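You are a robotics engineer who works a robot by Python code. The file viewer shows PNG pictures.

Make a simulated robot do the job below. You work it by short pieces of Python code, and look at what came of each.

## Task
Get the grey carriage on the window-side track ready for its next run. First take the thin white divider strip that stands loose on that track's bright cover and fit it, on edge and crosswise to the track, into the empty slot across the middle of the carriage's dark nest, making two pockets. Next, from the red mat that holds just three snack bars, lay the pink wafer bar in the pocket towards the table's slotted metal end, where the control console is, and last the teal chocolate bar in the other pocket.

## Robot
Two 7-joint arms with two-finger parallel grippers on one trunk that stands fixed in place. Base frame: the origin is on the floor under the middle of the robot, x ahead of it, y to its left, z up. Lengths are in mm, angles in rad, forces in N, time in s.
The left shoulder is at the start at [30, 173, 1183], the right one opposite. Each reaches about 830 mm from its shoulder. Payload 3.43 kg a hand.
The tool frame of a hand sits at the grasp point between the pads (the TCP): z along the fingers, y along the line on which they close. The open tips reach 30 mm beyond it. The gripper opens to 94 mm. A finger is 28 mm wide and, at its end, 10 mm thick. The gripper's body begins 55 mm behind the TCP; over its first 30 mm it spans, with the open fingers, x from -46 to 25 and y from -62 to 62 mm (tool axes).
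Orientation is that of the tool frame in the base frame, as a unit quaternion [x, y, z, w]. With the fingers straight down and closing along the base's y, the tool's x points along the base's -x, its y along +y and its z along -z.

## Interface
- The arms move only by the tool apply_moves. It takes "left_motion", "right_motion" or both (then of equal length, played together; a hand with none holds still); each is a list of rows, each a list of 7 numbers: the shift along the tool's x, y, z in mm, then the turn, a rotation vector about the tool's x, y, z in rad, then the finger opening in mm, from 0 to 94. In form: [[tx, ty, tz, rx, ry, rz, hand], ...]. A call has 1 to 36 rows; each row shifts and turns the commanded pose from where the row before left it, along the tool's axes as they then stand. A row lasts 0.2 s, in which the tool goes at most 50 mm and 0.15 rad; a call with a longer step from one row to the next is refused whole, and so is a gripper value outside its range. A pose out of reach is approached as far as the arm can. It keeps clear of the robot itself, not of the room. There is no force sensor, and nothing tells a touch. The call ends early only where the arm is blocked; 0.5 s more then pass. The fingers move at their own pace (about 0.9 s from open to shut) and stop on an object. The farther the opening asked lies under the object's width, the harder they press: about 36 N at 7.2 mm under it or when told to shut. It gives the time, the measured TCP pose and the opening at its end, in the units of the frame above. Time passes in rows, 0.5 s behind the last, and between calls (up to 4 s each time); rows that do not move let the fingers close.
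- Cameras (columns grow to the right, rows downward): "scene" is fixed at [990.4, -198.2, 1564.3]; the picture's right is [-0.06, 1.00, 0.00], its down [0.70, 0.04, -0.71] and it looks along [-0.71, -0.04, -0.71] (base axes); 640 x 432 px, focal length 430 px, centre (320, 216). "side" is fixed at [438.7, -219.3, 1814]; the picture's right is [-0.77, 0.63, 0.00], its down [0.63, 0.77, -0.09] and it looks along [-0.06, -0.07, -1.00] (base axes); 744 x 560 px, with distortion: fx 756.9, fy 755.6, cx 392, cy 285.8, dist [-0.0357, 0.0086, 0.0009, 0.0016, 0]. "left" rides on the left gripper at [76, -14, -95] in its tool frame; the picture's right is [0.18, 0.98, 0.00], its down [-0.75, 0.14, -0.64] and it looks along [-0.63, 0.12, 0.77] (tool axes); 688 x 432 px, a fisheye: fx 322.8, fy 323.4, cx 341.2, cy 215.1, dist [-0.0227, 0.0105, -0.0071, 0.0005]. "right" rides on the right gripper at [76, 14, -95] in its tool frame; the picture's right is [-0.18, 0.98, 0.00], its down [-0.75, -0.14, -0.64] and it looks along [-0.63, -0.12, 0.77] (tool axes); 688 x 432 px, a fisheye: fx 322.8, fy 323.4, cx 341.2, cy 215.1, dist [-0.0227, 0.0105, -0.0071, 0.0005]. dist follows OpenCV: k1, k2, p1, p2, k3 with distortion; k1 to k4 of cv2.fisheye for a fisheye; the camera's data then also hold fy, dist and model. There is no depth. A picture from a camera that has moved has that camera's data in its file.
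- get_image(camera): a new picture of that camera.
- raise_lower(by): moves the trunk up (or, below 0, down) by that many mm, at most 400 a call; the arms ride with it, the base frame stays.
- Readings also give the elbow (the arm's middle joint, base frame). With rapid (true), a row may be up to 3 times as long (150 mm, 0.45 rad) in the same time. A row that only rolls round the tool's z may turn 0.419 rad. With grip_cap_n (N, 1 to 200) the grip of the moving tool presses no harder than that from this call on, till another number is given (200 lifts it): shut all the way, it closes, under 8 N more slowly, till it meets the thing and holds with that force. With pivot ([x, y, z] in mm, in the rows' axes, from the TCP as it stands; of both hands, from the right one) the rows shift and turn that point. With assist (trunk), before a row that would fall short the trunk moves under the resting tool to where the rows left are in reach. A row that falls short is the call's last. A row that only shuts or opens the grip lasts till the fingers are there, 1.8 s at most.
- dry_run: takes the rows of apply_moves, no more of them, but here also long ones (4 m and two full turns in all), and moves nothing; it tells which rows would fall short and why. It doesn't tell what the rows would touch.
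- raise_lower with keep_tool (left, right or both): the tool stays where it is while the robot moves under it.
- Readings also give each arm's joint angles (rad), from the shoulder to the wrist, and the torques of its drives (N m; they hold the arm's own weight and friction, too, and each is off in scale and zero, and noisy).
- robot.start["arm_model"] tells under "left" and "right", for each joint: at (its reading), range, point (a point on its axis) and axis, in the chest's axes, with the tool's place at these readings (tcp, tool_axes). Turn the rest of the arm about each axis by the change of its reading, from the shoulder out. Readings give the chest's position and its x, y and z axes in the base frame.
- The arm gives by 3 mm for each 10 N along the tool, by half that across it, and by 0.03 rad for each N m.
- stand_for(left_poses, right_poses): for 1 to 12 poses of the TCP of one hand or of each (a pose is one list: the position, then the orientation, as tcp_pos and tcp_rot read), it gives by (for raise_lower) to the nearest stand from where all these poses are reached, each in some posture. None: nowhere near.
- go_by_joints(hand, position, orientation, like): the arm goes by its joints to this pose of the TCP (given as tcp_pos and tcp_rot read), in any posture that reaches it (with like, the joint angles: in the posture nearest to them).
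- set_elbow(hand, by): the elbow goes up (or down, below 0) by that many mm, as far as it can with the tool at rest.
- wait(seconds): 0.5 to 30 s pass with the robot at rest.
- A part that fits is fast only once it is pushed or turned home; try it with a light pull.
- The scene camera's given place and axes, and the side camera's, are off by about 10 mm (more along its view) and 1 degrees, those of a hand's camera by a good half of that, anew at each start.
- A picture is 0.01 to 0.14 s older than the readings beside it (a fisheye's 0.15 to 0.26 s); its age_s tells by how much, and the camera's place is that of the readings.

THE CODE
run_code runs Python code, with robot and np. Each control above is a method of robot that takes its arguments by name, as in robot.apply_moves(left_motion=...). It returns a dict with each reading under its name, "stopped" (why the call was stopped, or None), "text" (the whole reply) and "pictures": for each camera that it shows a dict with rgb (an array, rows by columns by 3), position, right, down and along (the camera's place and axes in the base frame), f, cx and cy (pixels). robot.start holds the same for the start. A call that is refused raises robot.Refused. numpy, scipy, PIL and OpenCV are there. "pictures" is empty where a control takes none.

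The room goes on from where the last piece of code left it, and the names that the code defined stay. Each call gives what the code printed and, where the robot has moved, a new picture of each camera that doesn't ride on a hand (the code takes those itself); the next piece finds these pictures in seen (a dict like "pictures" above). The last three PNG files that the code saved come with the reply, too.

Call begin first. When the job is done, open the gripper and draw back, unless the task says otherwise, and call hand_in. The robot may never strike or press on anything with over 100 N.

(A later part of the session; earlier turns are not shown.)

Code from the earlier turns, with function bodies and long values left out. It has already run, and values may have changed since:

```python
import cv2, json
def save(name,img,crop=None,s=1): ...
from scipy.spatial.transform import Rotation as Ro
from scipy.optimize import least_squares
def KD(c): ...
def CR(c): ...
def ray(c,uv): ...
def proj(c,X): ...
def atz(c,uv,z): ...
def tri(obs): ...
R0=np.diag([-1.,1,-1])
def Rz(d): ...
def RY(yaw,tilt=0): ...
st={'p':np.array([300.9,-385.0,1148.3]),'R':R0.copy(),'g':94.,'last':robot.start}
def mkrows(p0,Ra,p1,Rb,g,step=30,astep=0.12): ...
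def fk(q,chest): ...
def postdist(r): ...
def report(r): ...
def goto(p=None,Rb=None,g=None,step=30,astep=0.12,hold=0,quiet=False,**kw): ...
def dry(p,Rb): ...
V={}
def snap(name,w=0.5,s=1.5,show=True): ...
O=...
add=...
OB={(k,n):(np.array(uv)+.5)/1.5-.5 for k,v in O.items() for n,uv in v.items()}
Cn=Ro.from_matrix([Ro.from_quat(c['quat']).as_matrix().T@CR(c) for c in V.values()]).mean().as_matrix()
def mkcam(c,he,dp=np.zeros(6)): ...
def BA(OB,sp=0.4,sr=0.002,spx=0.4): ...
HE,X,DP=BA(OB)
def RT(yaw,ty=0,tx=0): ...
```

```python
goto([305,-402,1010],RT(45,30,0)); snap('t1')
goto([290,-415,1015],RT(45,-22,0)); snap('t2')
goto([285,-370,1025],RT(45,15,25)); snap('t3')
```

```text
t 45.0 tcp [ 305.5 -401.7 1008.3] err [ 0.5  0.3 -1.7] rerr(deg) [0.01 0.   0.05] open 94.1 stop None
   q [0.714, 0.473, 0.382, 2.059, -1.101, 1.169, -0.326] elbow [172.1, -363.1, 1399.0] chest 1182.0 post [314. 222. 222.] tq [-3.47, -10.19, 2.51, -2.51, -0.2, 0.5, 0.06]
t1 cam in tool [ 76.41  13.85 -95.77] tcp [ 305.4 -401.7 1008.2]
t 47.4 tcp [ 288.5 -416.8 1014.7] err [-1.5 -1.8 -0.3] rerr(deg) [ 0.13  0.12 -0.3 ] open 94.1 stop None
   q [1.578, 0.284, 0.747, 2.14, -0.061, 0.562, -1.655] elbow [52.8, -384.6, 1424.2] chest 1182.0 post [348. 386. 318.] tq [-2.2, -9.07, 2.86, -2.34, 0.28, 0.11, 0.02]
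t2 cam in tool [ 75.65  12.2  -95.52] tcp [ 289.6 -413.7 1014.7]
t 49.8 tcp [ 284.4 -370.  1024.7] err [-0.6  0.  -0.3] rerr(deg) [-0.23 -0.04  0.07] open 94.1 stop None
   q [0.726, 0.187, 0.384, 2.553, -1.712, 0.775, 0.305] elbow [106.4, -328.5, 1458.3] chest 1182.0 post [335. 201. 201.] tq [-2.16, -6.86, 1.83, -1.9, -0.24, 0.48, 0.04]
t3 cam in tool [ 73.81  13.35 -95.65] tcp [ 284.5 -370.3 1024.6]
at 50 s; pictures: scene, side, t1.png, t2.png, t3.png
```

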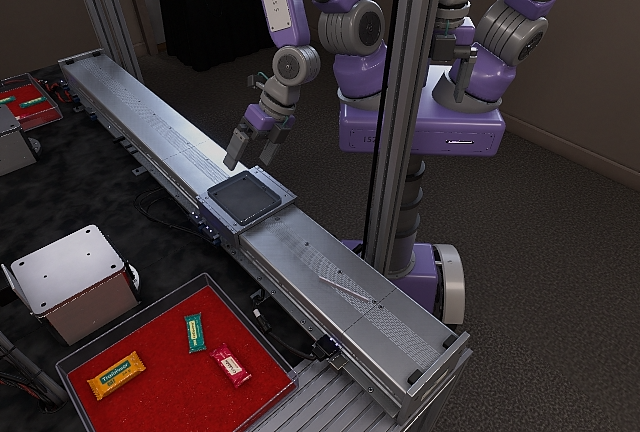

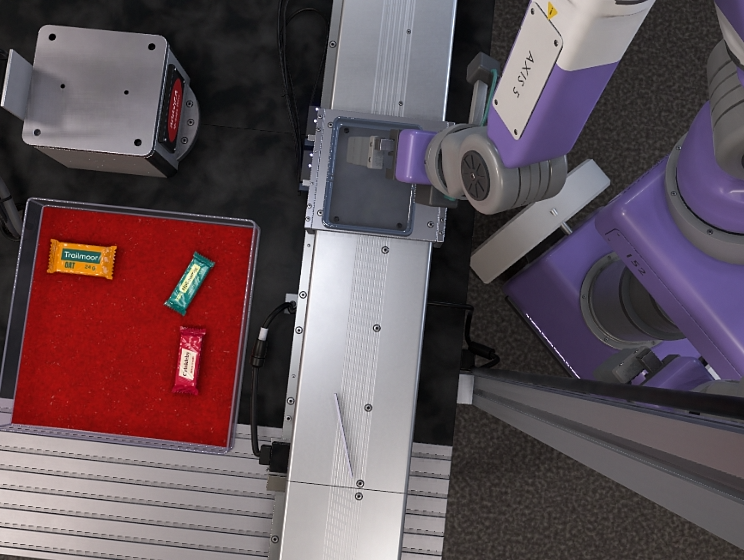

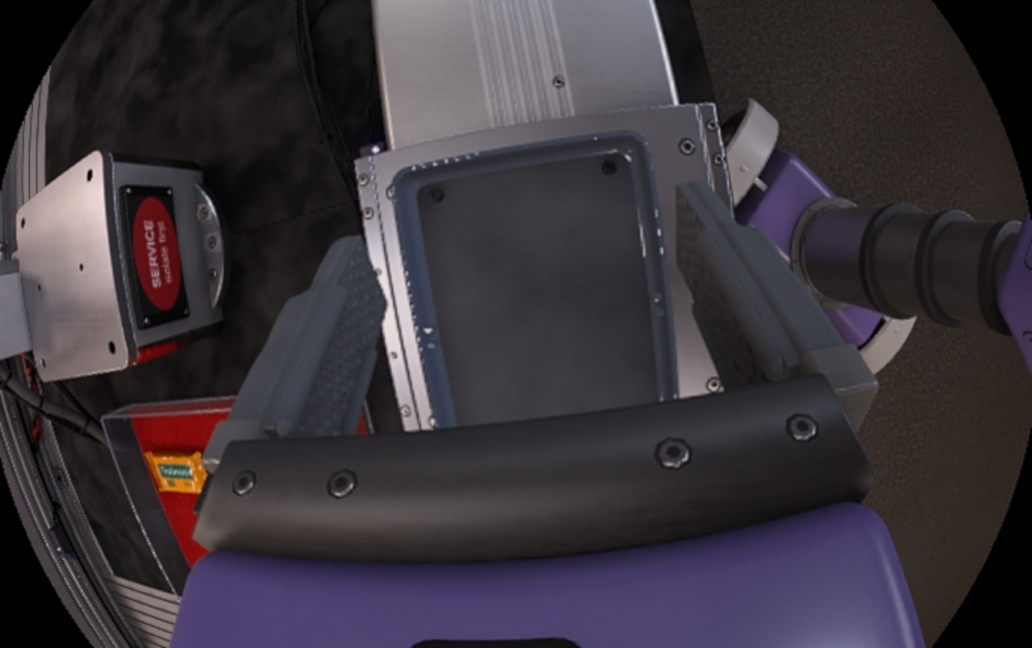

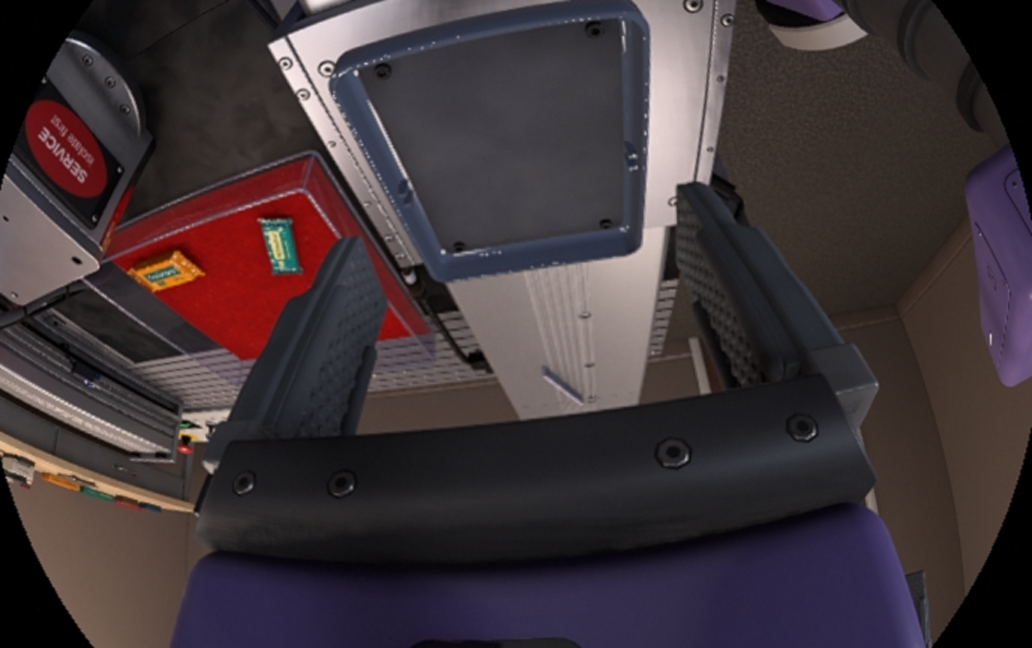

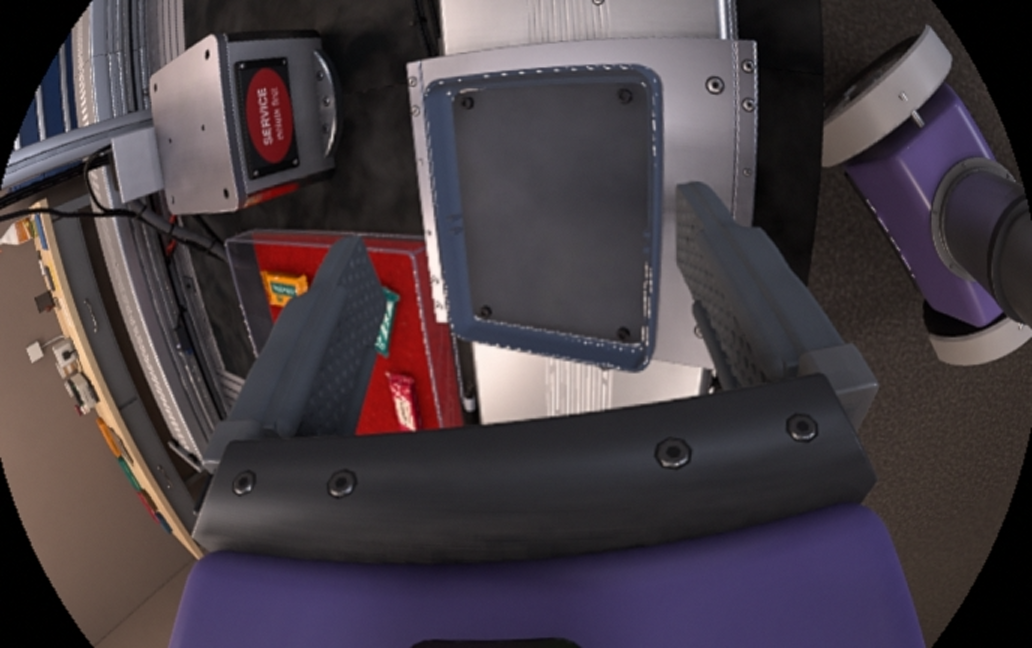

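```python
goto([335,-420,1025],RT(45,15,-25)); snap('t4')
goto([315,-393,1010],RT(135,25,0)); snap('t5')
goto([315,-393,1010],RT(45,0,0));
goto([315,-393,1010],RT(-45,25,0)); snap('t6')
```

```text
t 52.3 tcp [ 335.1 -418.7 1024.9] err [ 0.1  1.3 -0.1] rerr(deg) [ 0.14 -0.29 -0.13] open 94.1 stop None
   q [0.874, 0.614, 0.45, 1.595, -0.623, 1.422, -0.855] elbow [178.8, -399.3, 1360.4] chest 1183.5 post [322. 324. 314.] tq [-3.9, -12.83, 3.12, -2.29, -0.11, 0.66, 0.11]
t4 cam in tool [ 73.97  13.99 -95.15] tcp [ 333.5 -419.8 1024.8]
t 56.1 tcp [ 314.3 -392.2 1009.5] err [-0.7  0.8 -0.5] rerr(deg) [-0.08 -0.09  0.07] open 94.1 stop None
   q [1.025, 0.201, 0.483, 2.468, -1.934, 0.459, -1.175] elbow [94.6, -347.5, 1449.3] chest 1182.8 post [344. 254. 254.] tq [-2.3, -8.29, 2.17, -1.94, -0.35, 0.14, 0.13]
t5 cam in tool [ 75.08  12.64 -94.59] tcp [ 314.6 -392.4 1009.5]
t 59.9 tcp [ 315.7 -391.7 1010. ] err [0.7 1.3 0. ] rerr(deg) [-0.04  0.11 -0.08] open 94.1 stop None
   q [1.056, 0.302, 0.522, 2.14, -0.745, 0.684, -0.773] elbow [106.3, -370.1, 1431.2] chest 1183.1 post [343. 291. 290.] tq [-2.78, -9.29, 2.77, -2.26, -0.08, 0.03, 0.03]
t 63.2 tcp [ 315.5 -392.1 1009.8] err [ 0.5  0.9 -0.2] rerr(deg) [-0.13  0.08 -0.27] open 94.1 stop None
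   q [0.853, 0.49, 0.274, 1.784, -0.354, 1.148, 0.442] elbow [154.2, -384.4, 1389.5] chest 1182.8 post [328. 331. 291.] tq [-3.36, -12.03, 2.57, -2.53, 0.2, 0.61, 0.05]
t6 cam in tool [ 76.32  15.19 -94.95] tcp [ 315.4 -392.2 1010. ]
at 64 s; pictures: scene, side, t4.png, t5.png, t6.png
```

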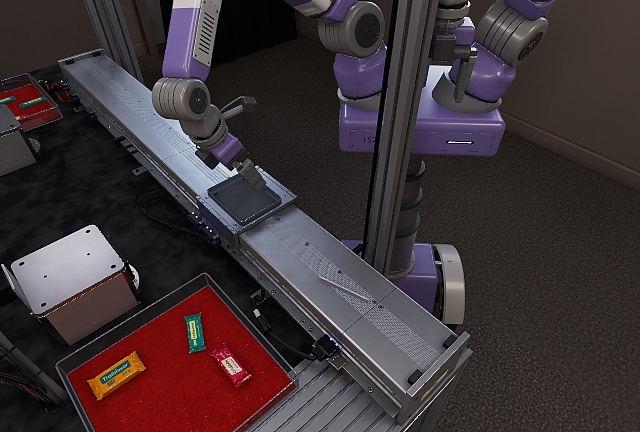

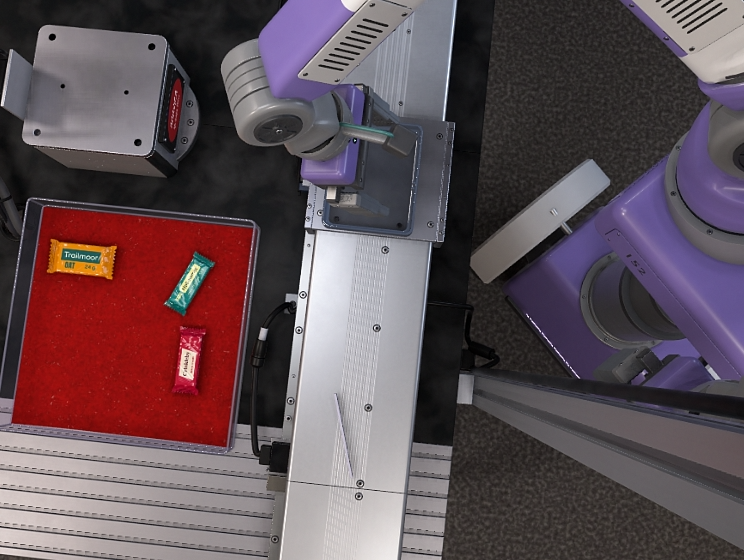

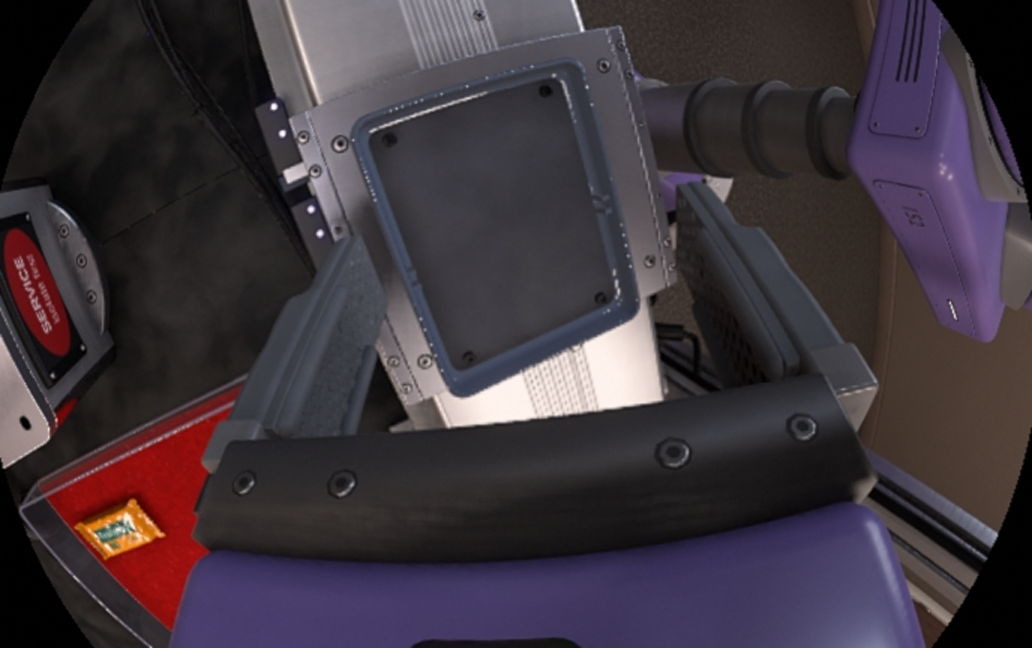

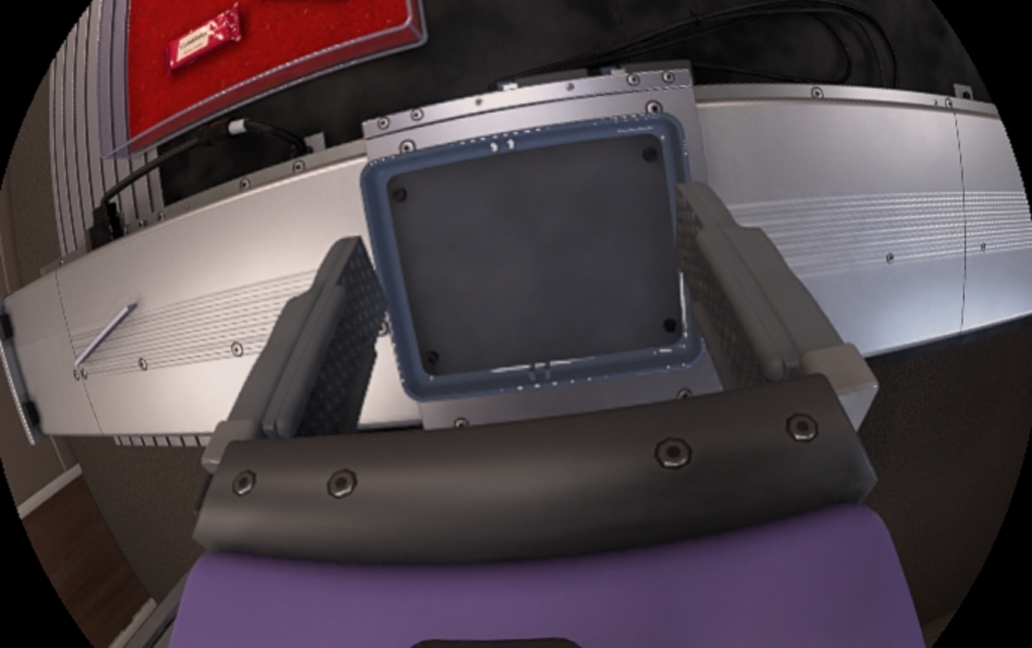

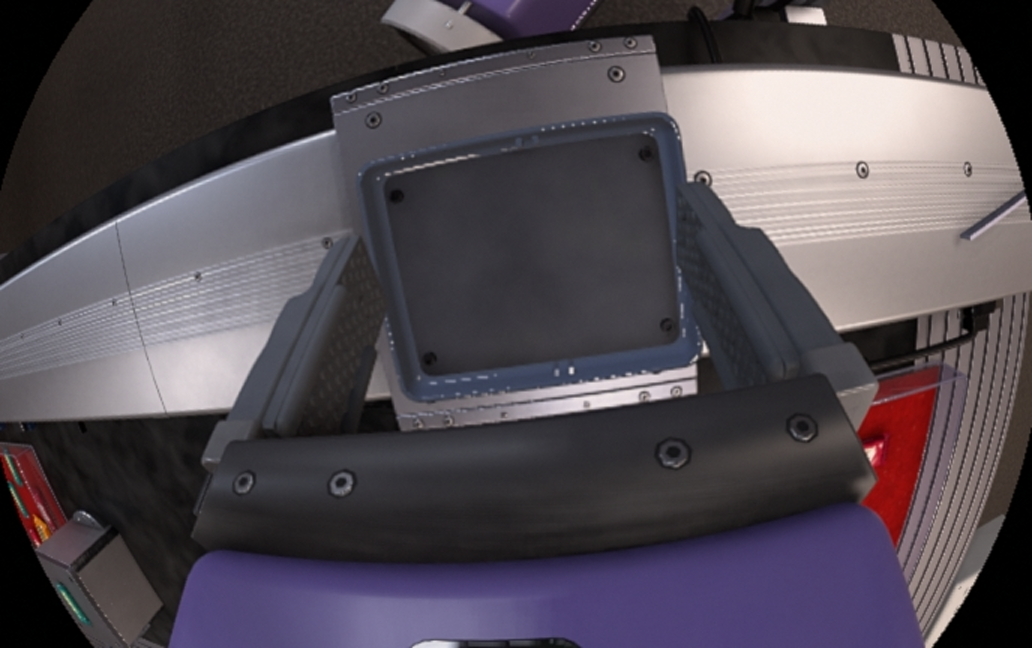

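```python
OB[('s1','d5')]=OB.pop(('s2','d5'))
def addobs(add):
    for n,d in add.items():
        for k,uv in d.items(): OB[(k,n)]=(np.array(uv)+.5)/1.5-.5
addobs({'t1':dict(D=(436,195),C=(609,168),pC=(687,146),pB=(714,385),s0=(559,81)),
't2':dict(D=(383,71),C=(596,30),B=(606,224),A=(460,247),pD=(328,69),pC=(693,5),s2=(585,315),s3=(590,365)),
't3':dict(D=(468,103),C=(626,96),B=(624,333),A=(486,311),pC=(715,85)),
't4':dict(D=(390,139),C=(546,91),B=(601,298),A=(469,358),pD=(340,143),pC=(604,65),pB=(650,261),pA=(426,362),s0=(479,15)),
't5':dict(A=(400,194),D=(650,154),C=(671,325),B=(432,358),pA=(407,148),pD=(654,107),s2=(237,349),s3=(143,364),sm1=(890,258)),
't6':dict(C=(397,195),B=(646,154),A=(668,325),D=(430,359),pC=(374,120),pB=(616,74),s1=(703,179),s2=(863,170),s3=(968,169),s0=(327,243),sm1=(198,276))})
HE,X,DP=BA(OB,sp=0.5)
def cam(n): return mkcam(V[n],HE,DP.get(n,np.zeros(6)))
def ortho(c,org,u,v,ru,rv,s=8):
    a=np.arange(ru[0],ru[1],1/s);b=np.arange(rv[0],rv[1],1/s)
    A_,B_=np.meshgrid(a,b); W=np.array(org)+A_[...,None]*np.array(u)+B_[...,None]*np.array(v)
    m=proj(c,W.reshape(-1,3)).reshape(*A_.shape,2).astype(np.float32)
    return cv2.remap(c['rgb'],m[...,0],m[...,1],cv2.INTER_CUBIC)
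NC=np.mean([X[k] for k in 'ABCD'],0)
U=(X['A']+X['B']-X['C']-X['D']);U[2]=0;U/=np.linalg.norm(U); W_=np.array([U[1],-U[0],0]) # U to console, W_ toward table middle
print(NC,np.degrees(np.arctan2(U[1],U[0])))
d=X['s5']-X['sm1'];print(np.degrees(np.arctan2(d[1],d[0])))
d=X['A']+X['D']-X['B']-X['C'];print(np.degrees(np.arctan2(d[1],d[0])))
```

```text
he [-2.67 -2.73 -1.15] [ 0.23  0.19 -0.15] sd [0.34 0.24 0.63] [0.05 0.08 0.07] rms px 0.25451354406061893
A [ 379.55 -381.38  922.43] [0.24 0.19 0.65]
B [ 326.11 -327.68  922.13] [0.19 0.23 0.65]
C [ 248.66 -405.13  922.31] [0.24 0.22 0.66]
D [ 302.21 -458.72  922.56] [0.22 0.25 0.66]
pA [ 389.51 -399.89  919.04] [0.36 0.32 1.12]
pB [ 295.53 -305.44  918.01] [0.22 0.32 0.76]
pC [ 218.16 -383.23  918.63] [0.3  0.25 0.68]
pD [ 312.27 -477.55  918.99] [0.26 0.29 0.75]
s0 [ 225.53 -448.23  905.96] [0.35 0.29 0.75]
s1 [ 356.54 -317.17  905.39] [0.24 0.23 0.76]
s2 [ 424.5  -249.09  904.65] [0.26 0.27 0.7 ]
s3 [ 492.25 -181.25  904.74] [0.28 0.31 0.7 ]
s4 [ 555.52 -118.12  905.58] [0.38 0.58 0.9 ]
s5 [ 566.38 -107.38  905.24] [0.41 0.63 0.93]
sm1 [ 160.05 -513.61  906.68] [0.68 0.57 0.92]
d1 [-0.14 -0.5  -0.25] [-0.06  0.    0.04]
d2 [-0.28  0.53  0.13] [0.07 0.02 0.02]
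d3 [-0.54  0.23 -0.32] [-0.02  0.07 -0.01]
d4 [ 0.04 -0.41 -0.04] [-0.05  0.02  0.01]
d5 [ 0.12  0.12 -0.08] [ 0.02 -0.03 -0.12]
d6 [ 0.11 -0.13  0.17] [ 0.01 -0.02 -0.02]
n1 [0.85 0.24 0.38] [ 0.01 -0.1   0.  ]
n10 [-0.43  0.19  0.36] [ 0.03  0.   -0.01]
n2 [0.35 0.73 0.67] [0.08 0.   0.03]
n3 [0.47 0.28 0.48] [ 0.06 -0.08  0.04]
n4 [-0.26 -0.37 -1.24] [-0.05  0.05 -0.06]
n5 [-0.29  0.45 -0.05] [0.02 0.13 0.11]
n6 [ 0.28 -0.52  0.29] [-0.06 -0.   -0.06]
n8 [ 0.11  0.25 -0.63] [ 0.02 -0.1   0.2 ]
n9 [ 0.2   0.29 -0.53] [ 0.05 -0.11 -0.09]
r0 [ 0.45 -0.14 -0.22] [-0.04 -0.1   0.  ]
t1 [-0.62 -0.48  0.51] [-0.05  0.05 -0.04]
t2 [-0.21 -1.61 -0.32] [-0.01 -0.05  0.07]
t3 [0.47 0.53 0.13] [ 0.05 -0.02  0.03]
t4 [ 0.17  0.16 -0.26] [ 0.02  0.03 -0.06]
t5 [-0.17 -0.18  0.27] [-0.08  0.06 -0.09]
t6 [-0.64 -0.3   0.19] [ 0.06  0.01 -0.05]
[ 314.13 -393.23  922.36] 44.99691835175643
44.99297876619537
-45.078866480931644
at 64 s; pictures: none, as the robot has not moved
```

```python
U=np.array([1,1,0])/2**.5; W_=np.array([1,-1,0])/2**.5; Z=np.array([0,0,1.])
def gam(im,g=0.6): return (255*(im/255.)**g).astype(np.uint8)
def grid(im,ru,rv,s,d=5,lab=''):
    im=im.copy()
    for a in np.arange(np.ceil(ru[0]/d)*d,ru[1],d):
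        x=int(round((a-ru[0])*s)); cv2.line(im,(x,0),(x,8),(255,255,0),1); cv2.line(im,(x,im.shape[0]-8),(x,im.shape[0]),(255,255,0),1); cv2.putText(im,'%g'%a,(x-6,20),0,0.35,(255,255,0),1)
    for b in np.arange(np.ceil(rv[0]/d)*d,rv[1],d):
        y=int(round((b-rv[0])*s)); cv2.line(im,(0,y),(8,y),(255,255,0),1); cv2.putText(im,'%g'%b,(10,y+4),0,0.35,(255,255,0),1)
    cv2.putText(im,lab,(im.shape[1]-50,im.shape[0]-12),0,0.5,(0,255,0),1)
    return im
def tile(ims,n):
    ims=list(ims)
    while len(ims)%n: ims.append(np.zeros_like(ims[0]))
    return np.vstack([np.hstack(ims[i:i+n]) for i in range(0,len(ims),n)])
org=np.array([NC[0],NC[1],930.])
for nm,rv in (('a.png',(35,60)),('b.png',(-60,-35))):
    save(nm,tile([grid(gam(ortho(cam(n),org,U,W_,(-15,15),rv,12)),(-15,15),rv,12,lab=n) for n in ['n4','n5','n6','n8','n9','t1','t2','t3','t4','t5','t6','n7']],4))
save('c.png',grid(gam(ortho(cam('t5'),org,U,W_,(-80,80),(-65,65),7)),(-80,80),(-65,65),7,10))
```

```text
at 64 s; pictures: a.png, b.png, c.png
```

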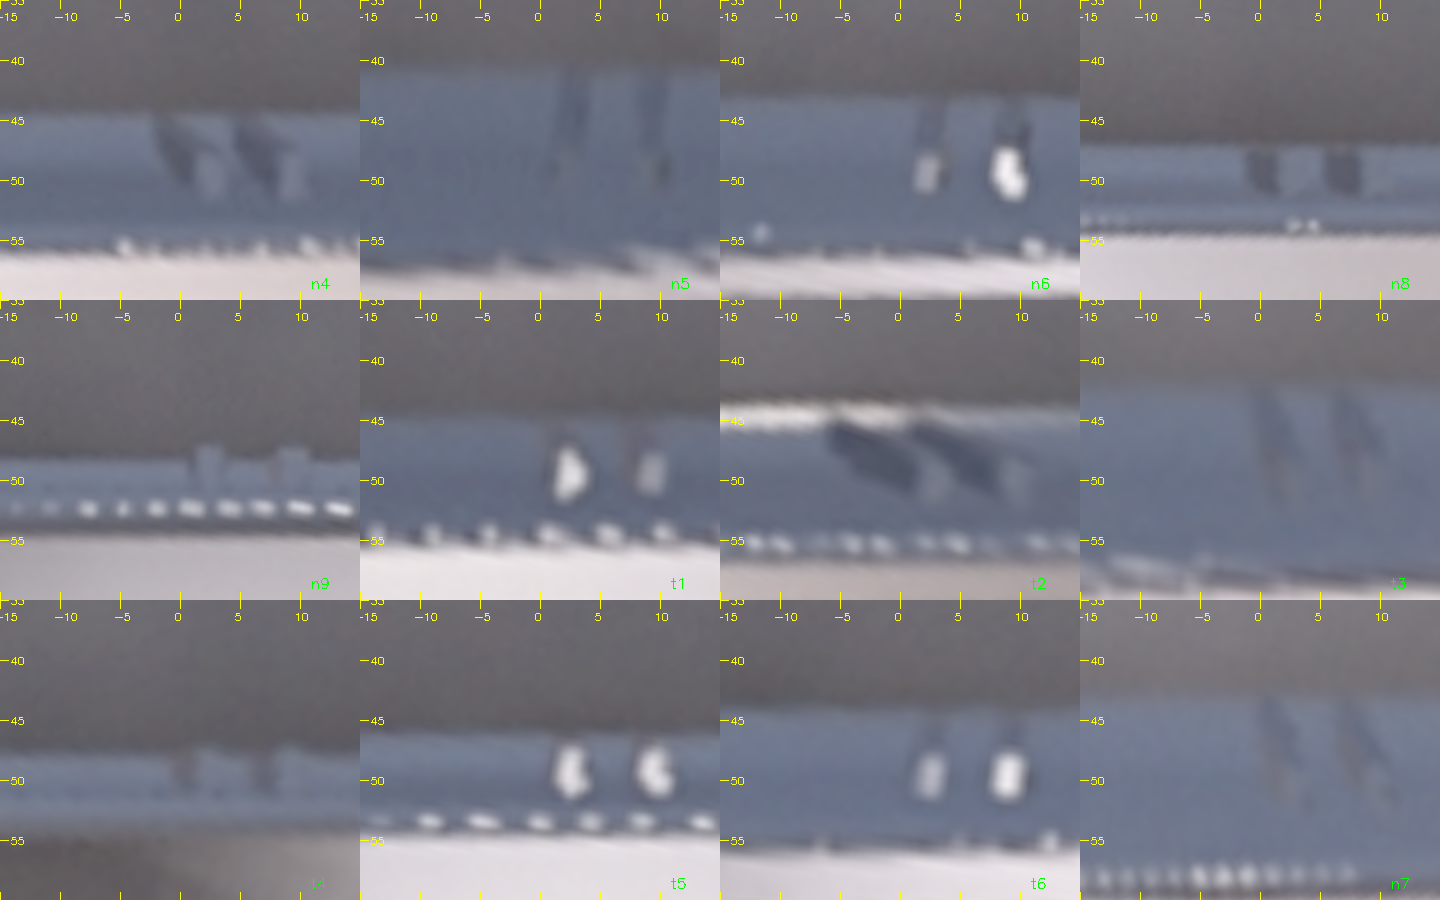

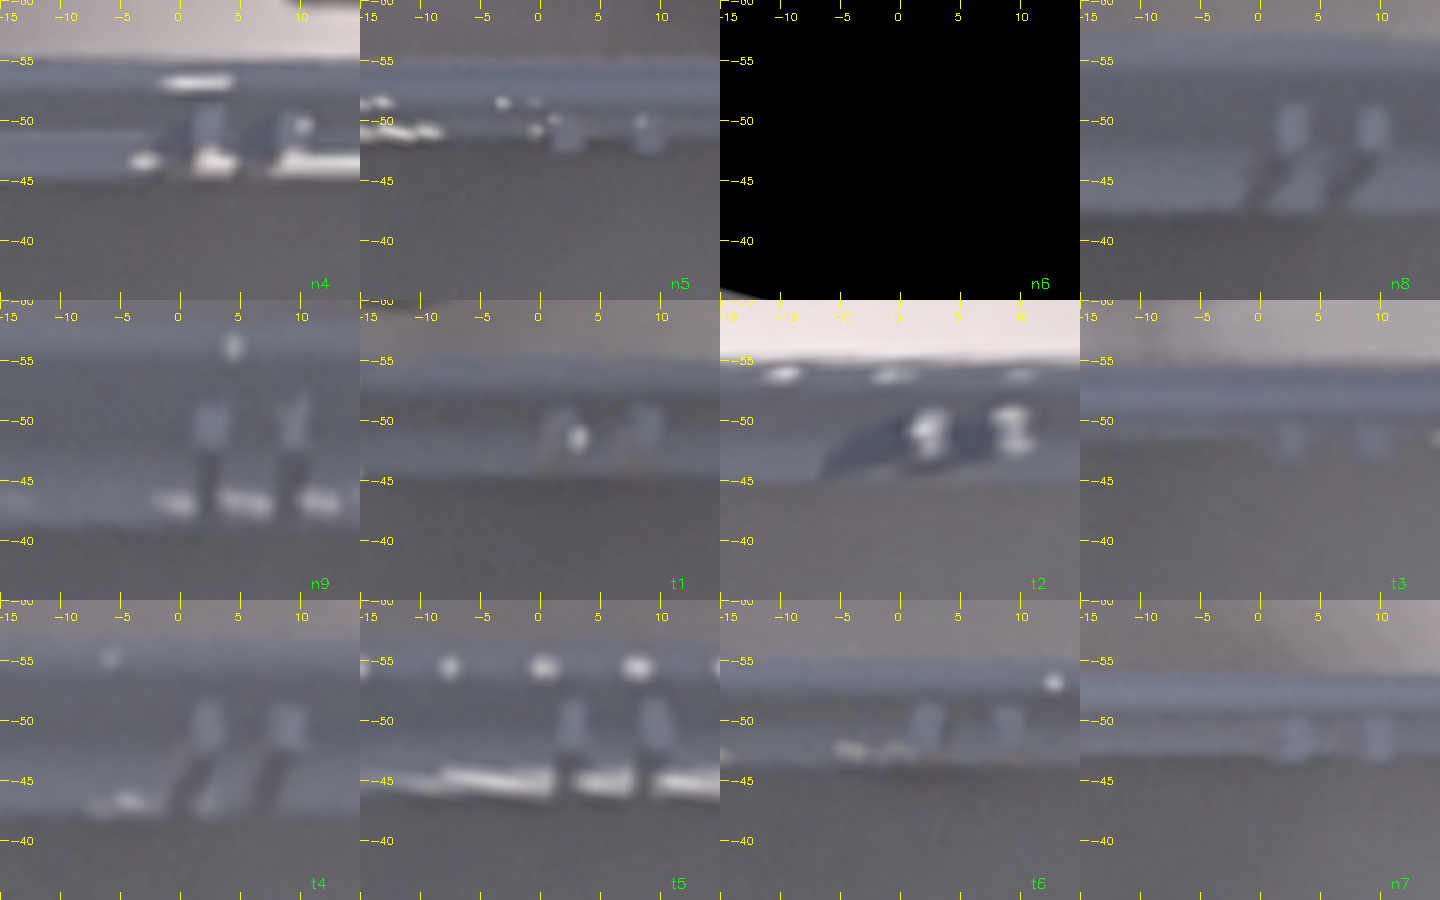

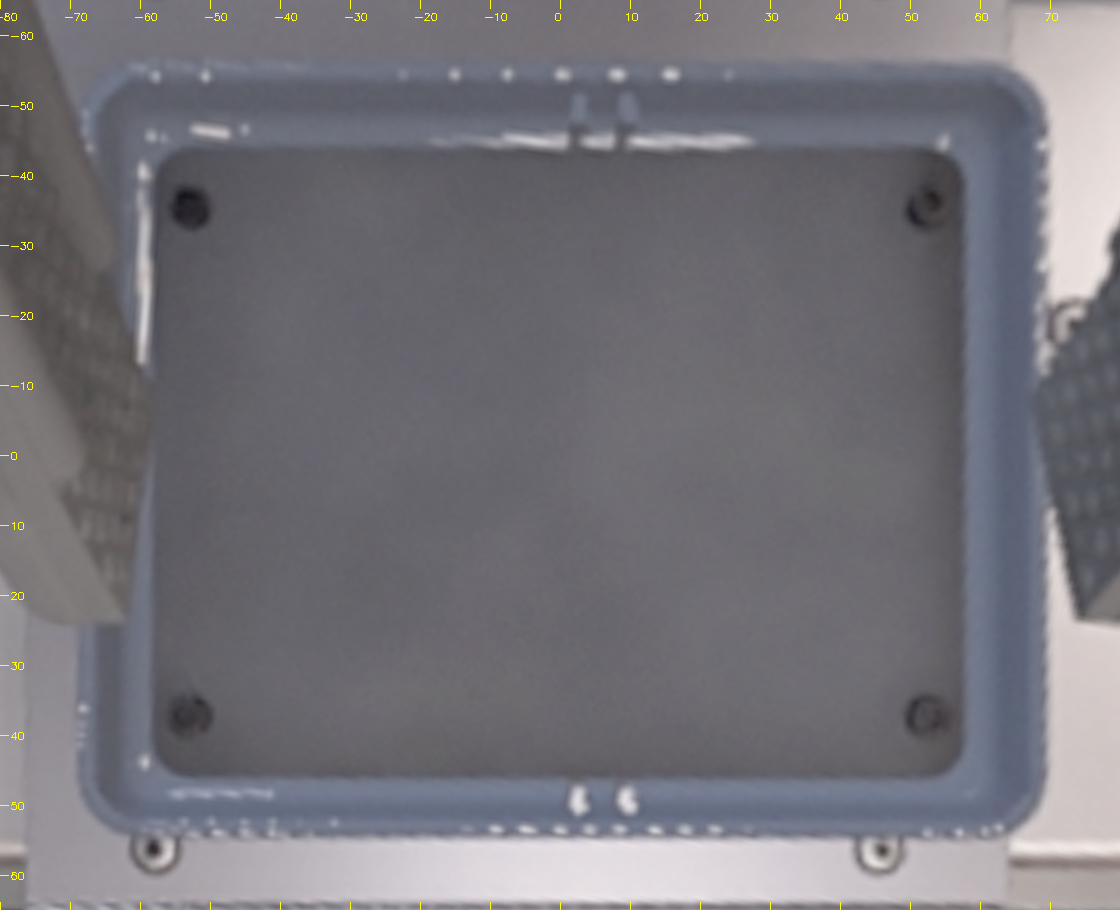

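```python
f=lambda uv:(np.array(uv)+.5)/1.5-.5
e1,r1=tri([(cam('d3'),f((516,77))),(cam('d4'),f((607,110))),(cam('d5'),f((643,189))),(cam('d6'),f((430,114))),(cam('d2'),f((519,257)))])
e2,r2=tri([(cam('d3'),f((553,293))),(cam('d4'),f((446,297))),(cam('d5'),f((381,228))),(cam('d6'),f((626,275)))])
print(e1,r1,e2,r2,np.linalg.norm(e2-e1),np.degrees(np.arctan2(*(e2-e1)[[1,0]])))
DC=(e1+e2)/2; du=(e2-e1);du[2]=0;du/=np.linalg.norm(du); dv=np.array([du[1],-du[0],0])
save('a.png',tile([grid(ortho(cam(n),DC,du,dv,(-60,60),(-8,8),11),(-60,60),(-8,8),11,lab=n) for n in ['d2','d3','d4','d5','d6']],1))
save('b.png',tile([grid(ortho(cam(n),DC+dv*o,du,-Z,(-60,60),(-8,14),11),(-60,60),(-8,14),11,lab=n) for n,o in [('d4',1.4),('d5',1.4),('d6',-1.4)]],1))
```

```text
[ 511.78 -219.02  914.74] [array([0.2, 0.5]), array([ 0.3, -0.1]), array([ 0.1, -1. ]), array([-0.4, -1. ]), array([0.3, 0.7])] [ 557.71 -130.43  914.19] [array([-0.3, -0.9]), array([-0.5,  0.2]), array([-0.1,  0.7]), array([0.2, 0.1])] 99.7855398685285 62.59451879368301
at 64 s; pictures: a.png, b.png
```

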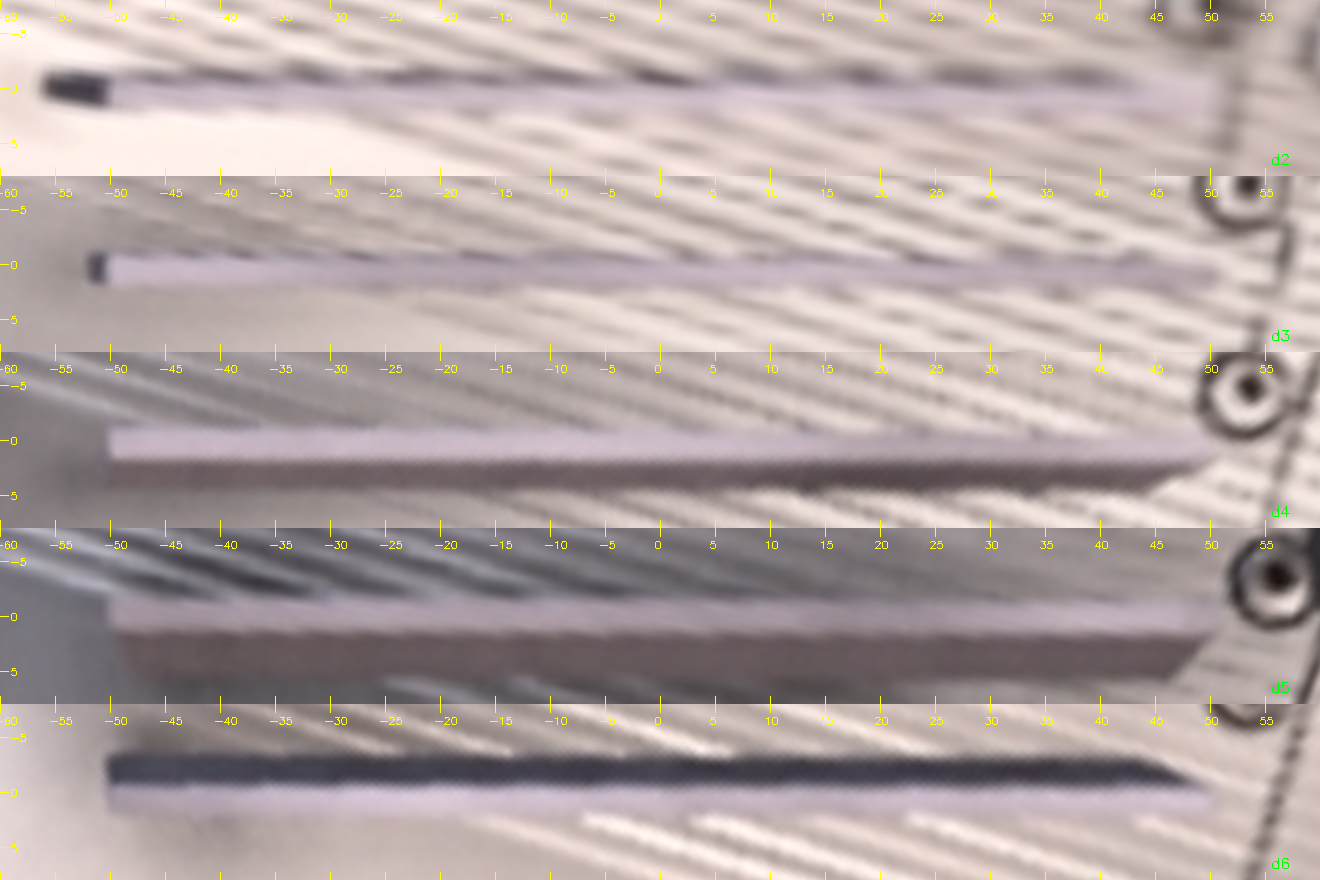

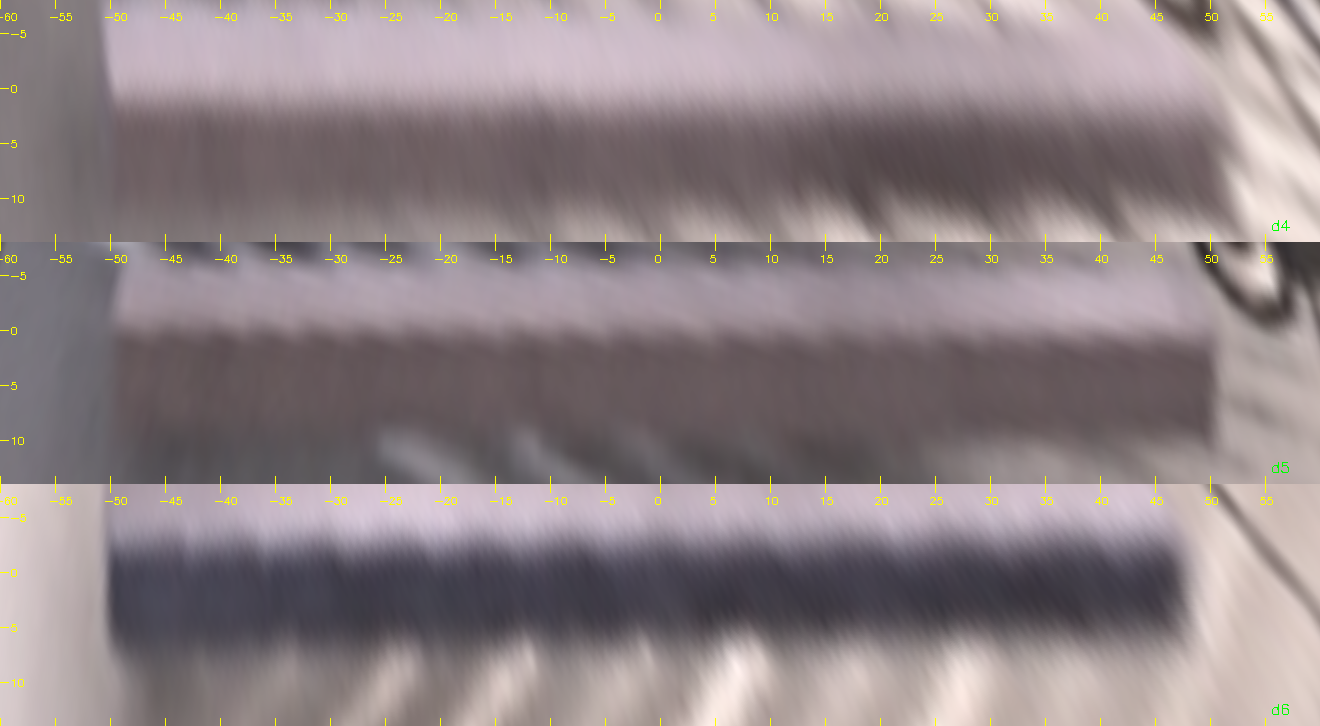

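```python
goto([420,-310,1030],RY(62.6))
for g in (50,20,0):
    goto(g=g,hold=3); snap('g%d'%g,show=False)
ct=mkcam(dict(V['g0'],tcp=np.zeros(3),quat=np.array([0,0,0,1.])),HE)
ims=[]
for n in ('d1','g50','g20','g0'):
    im=cv2.resize(gam(V[n]['rgb'],0.7),None,fx=4,fy=4,interpolation=cv2.INTER_CUBIC); g=V[n]['open']/2
    for sy in (-1,1):
        for x in (-14,14):
            for z in (30,):
                p=(proj(ct,[x,sy*g,z])+.5)*4-.5; cv2.circle(im,tuple(int(round(a)) for a in p),3,(255,0,0),-1)
    ims.append(im[400:950,800:2000])
save('a.png',np.vstack(ims[:2]));save('b.png',np.vstack(ims[2:]))
save('c.png',V['g0']['rgb'],s=1.5)
```

```text
t 67.2 tcp [ 420.3 -308.6 1030.5] err [0.3 1.4 0.5] rerr(deg) [-0.16  0.04 -0.18] open 94.1 stop None
   q [0.777, 0.508, 0.639, 1.915, -0.845, 0.922, -0.735] elbow [175.4, -370.3, 1398.9] chest 1182.8 post [315. 206. 206.] tq [-3.98, -10.9, 3.76, -2.47, -0.13, -0.1, 0.09]
t 68.8 tcp [ 420.3 -308.7 1030.5] err [0.3 1.3 0.5] rerr(deg) [-0.16  0.04 -0.18] open 50.2 stop None
   q [0.777, 0.508, 0.639, 1.915, -0.845, 0.922, -0.735] elbow [172.1, -371.6, 1393.2] chest 1182.8 post [315. 206. 206.] tq [-4.26, -10.66, 3.87, -2.64, -0.08, 0.0, 0.06]
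g50 cam in tool [ 76.63  13.97 -93.6 ] tcp [ 420.3 -308.7 1030.5]
t 70.7 tcp [ 420.3 -308.7 1030.5] err [0.3 1.3 0.5] rerr(deg) [-0.16  0.04 -0.18] open 20.1 stop None
   q [0.777, 0.508, 0.639, 1.915, -0.845, 0.922, -0.735] elbow [172.1, -371.6, 1393.2] chest 1182.8 post [315. 206. 206.] tq [-4.13, -10.8, 3.62, -2.59, -0.08, 0.02, 0.08]
g20 cam in tool [ 76.63  13.97 -93.6 ] tcp [ 420.3 -308.7 1030.5]
t 72.6 tcp [ 420.3 -308.7 1030.5] err [0.3 1.3 0.5] rerr(deg) [-0.16  0.04 -0.18] open 0.4 stop None
   q [0.777, 0.508, 0.639, 1.915, -0.845, 0.922, -0.735] elbow [172.1, -371.6, 1393.2] chest 1182.8 post [315. 206. 206.] tq [-4.33, -10.76, 3.79, -2.45, -0.09, 0.02, 0.09]
g0 cam in tool [ 76.63  13.97 -93.6 ] tcp [ 420.3 -308.7 1030.5]
at 73 s; pictures: scene, side, a.png, b.png, c.png
```

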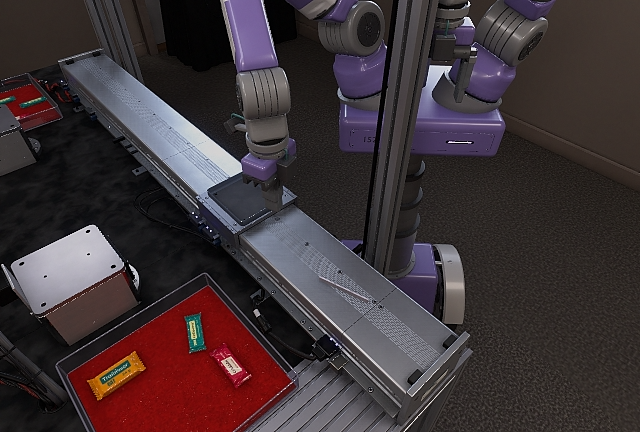

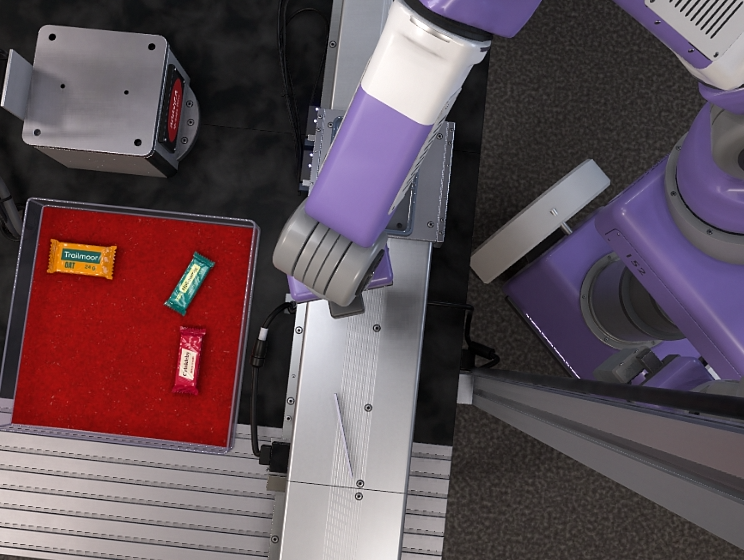

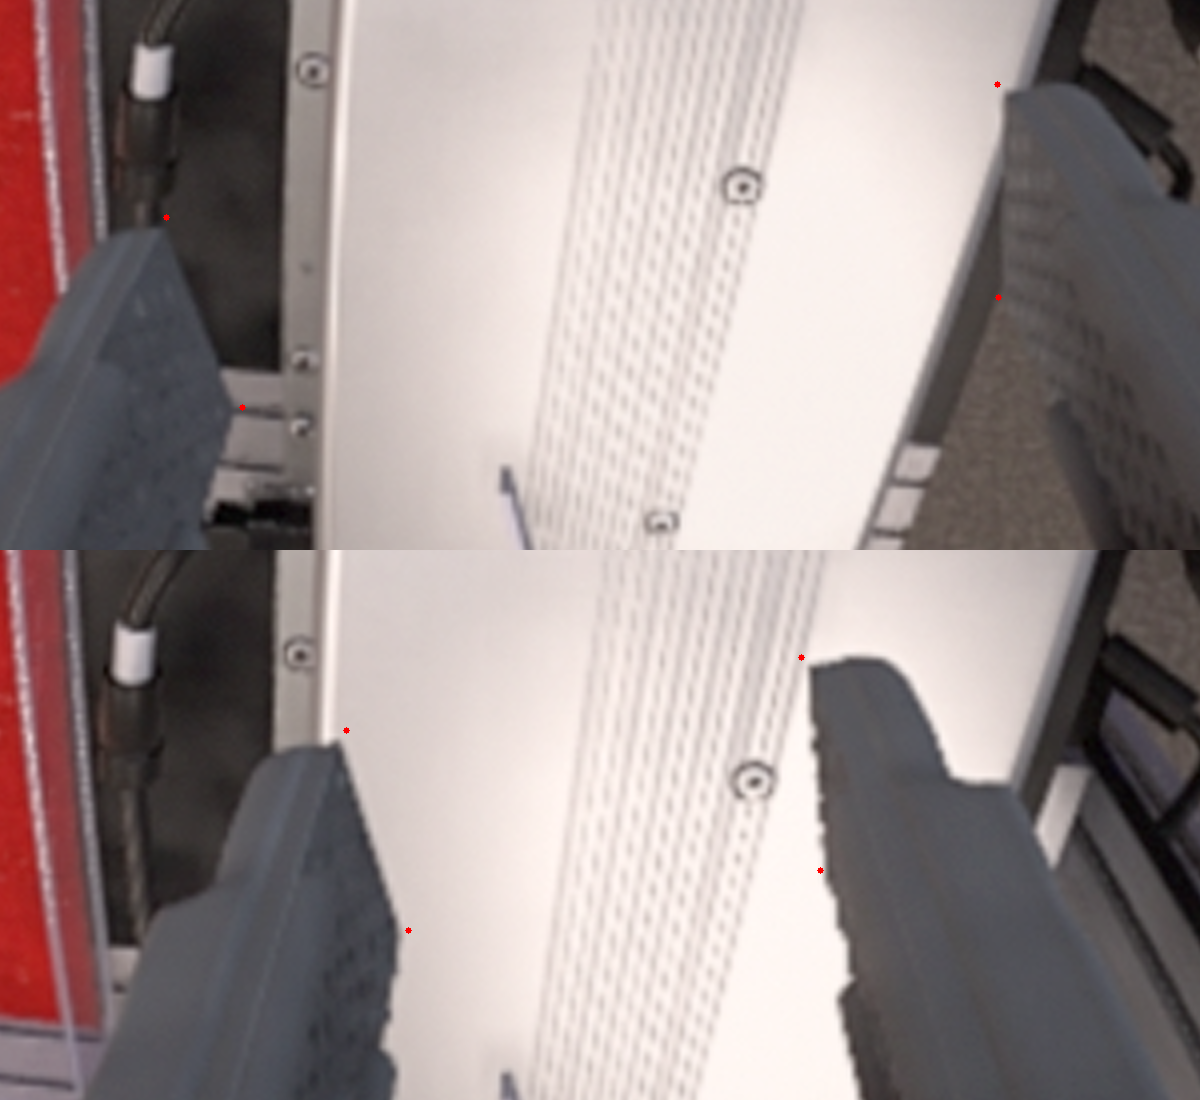

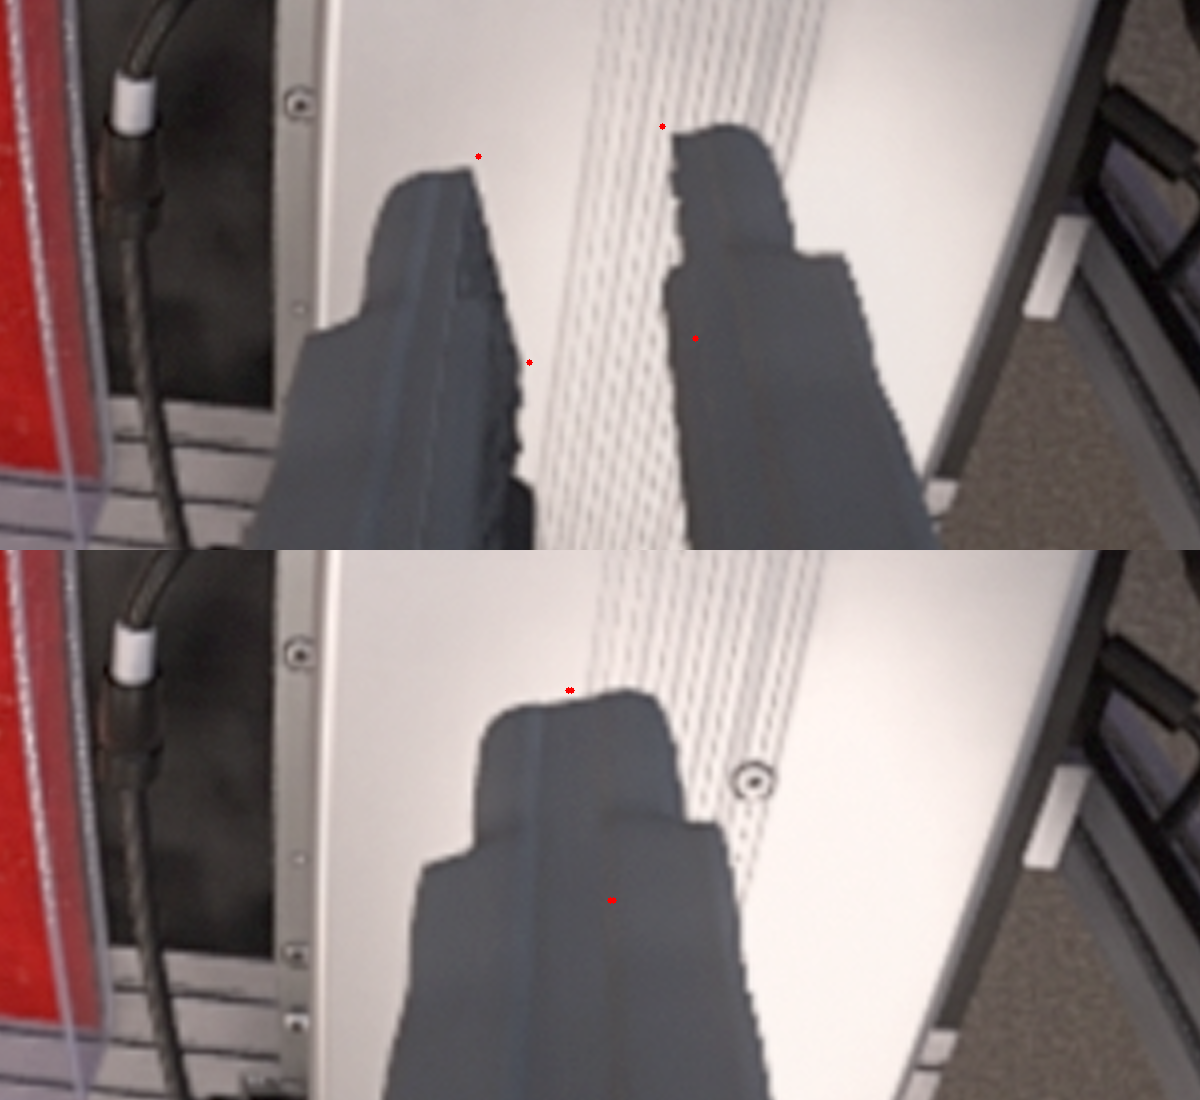

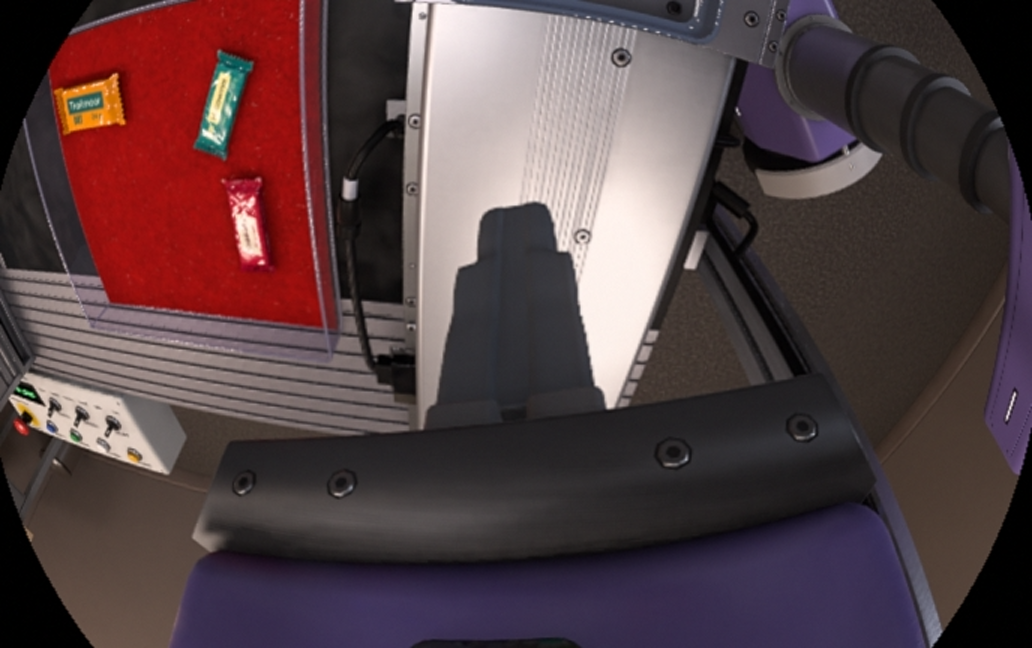

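```python
DC=DC+dv*0.4; DC[2]=914.3
print(DC)
goto([490,-250,1010],RY(62.6),g=24)
goto([DC[0],DC[1],990],RY(62.6))
goto([DC[0],DC[1],955],step=15); c=snap('p1')
def meas(r=None):
    r=r or st['last']; return np.array(r['right_tcp_pos']),Ro.from_quat(r['right_tcp_rot']).as_matrix()
c=cam('p1')
save('a.png',grid(ortho(c,DC,du,dv,(-60,60),(-25,25),11),(-60,60),(-25,25),11))
print(c['Rt'].T@(DC-c['pt']))
```

```text
[ 535.1  -174.91  914.3 ]
t 74.4 tcp [ 491.1 -250.7 1011.7] err [ 1.1 -0.7  1.7] rerr(deg) [-0.16  0.04 -0.18] open 23.9 stop None
   q [0.559, 0.738, 0.613, 1.679, -0.92, 1.026, -0.592] elbow [242.4, -352.2, 1349.0] chest 1183.2 post [270. 176. 184.] tq [-4.84, -12.49, 4.52, -2.2, -0.17, -0.08, 0.12]
t 75.5 tcp [ 534.4 -174.3  989.8] err [-0.7   0.61 -0.2 ] rerr(deg) [-0.26 -0.02 -0.18] open 23.9 stop None
   q [0.349, 0.923, 0.565, 1.48, -0.944, 1.079, -0.487] elbow [293.6, -305.7, 1318.2] chest 1183.1 post [210. 136. 177.] tq [-5.39, -13.4, 4.43, -2.25, -0.17, -0.04, 0.13]
t 76.5 tcp [ 534.6 -176.1  954.4] err [-0.5  -1.19 -0.6 ] rerr(deg) [-0.16  0.04 -0.18] open 23.9 stop None
   q [0.37, 0.988, 0.555, 1.482, -1.005, 1.028, -0.461] elbow [303.0, -308.0, 1296.3] chest 1182.6 post [209. 139. 177.] tq [-5.92, -13.42, 4.45, -2.38, -0.08, -0.07, 0.06]
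p1 cam in tool [ 74.94  14.18 -93.1 ] tcp [ 534.5 -176.2  954.6]
[-1.54  0.09 40.3 ]
at 77 s; pictures: scene, side, p1.png, a.png
```

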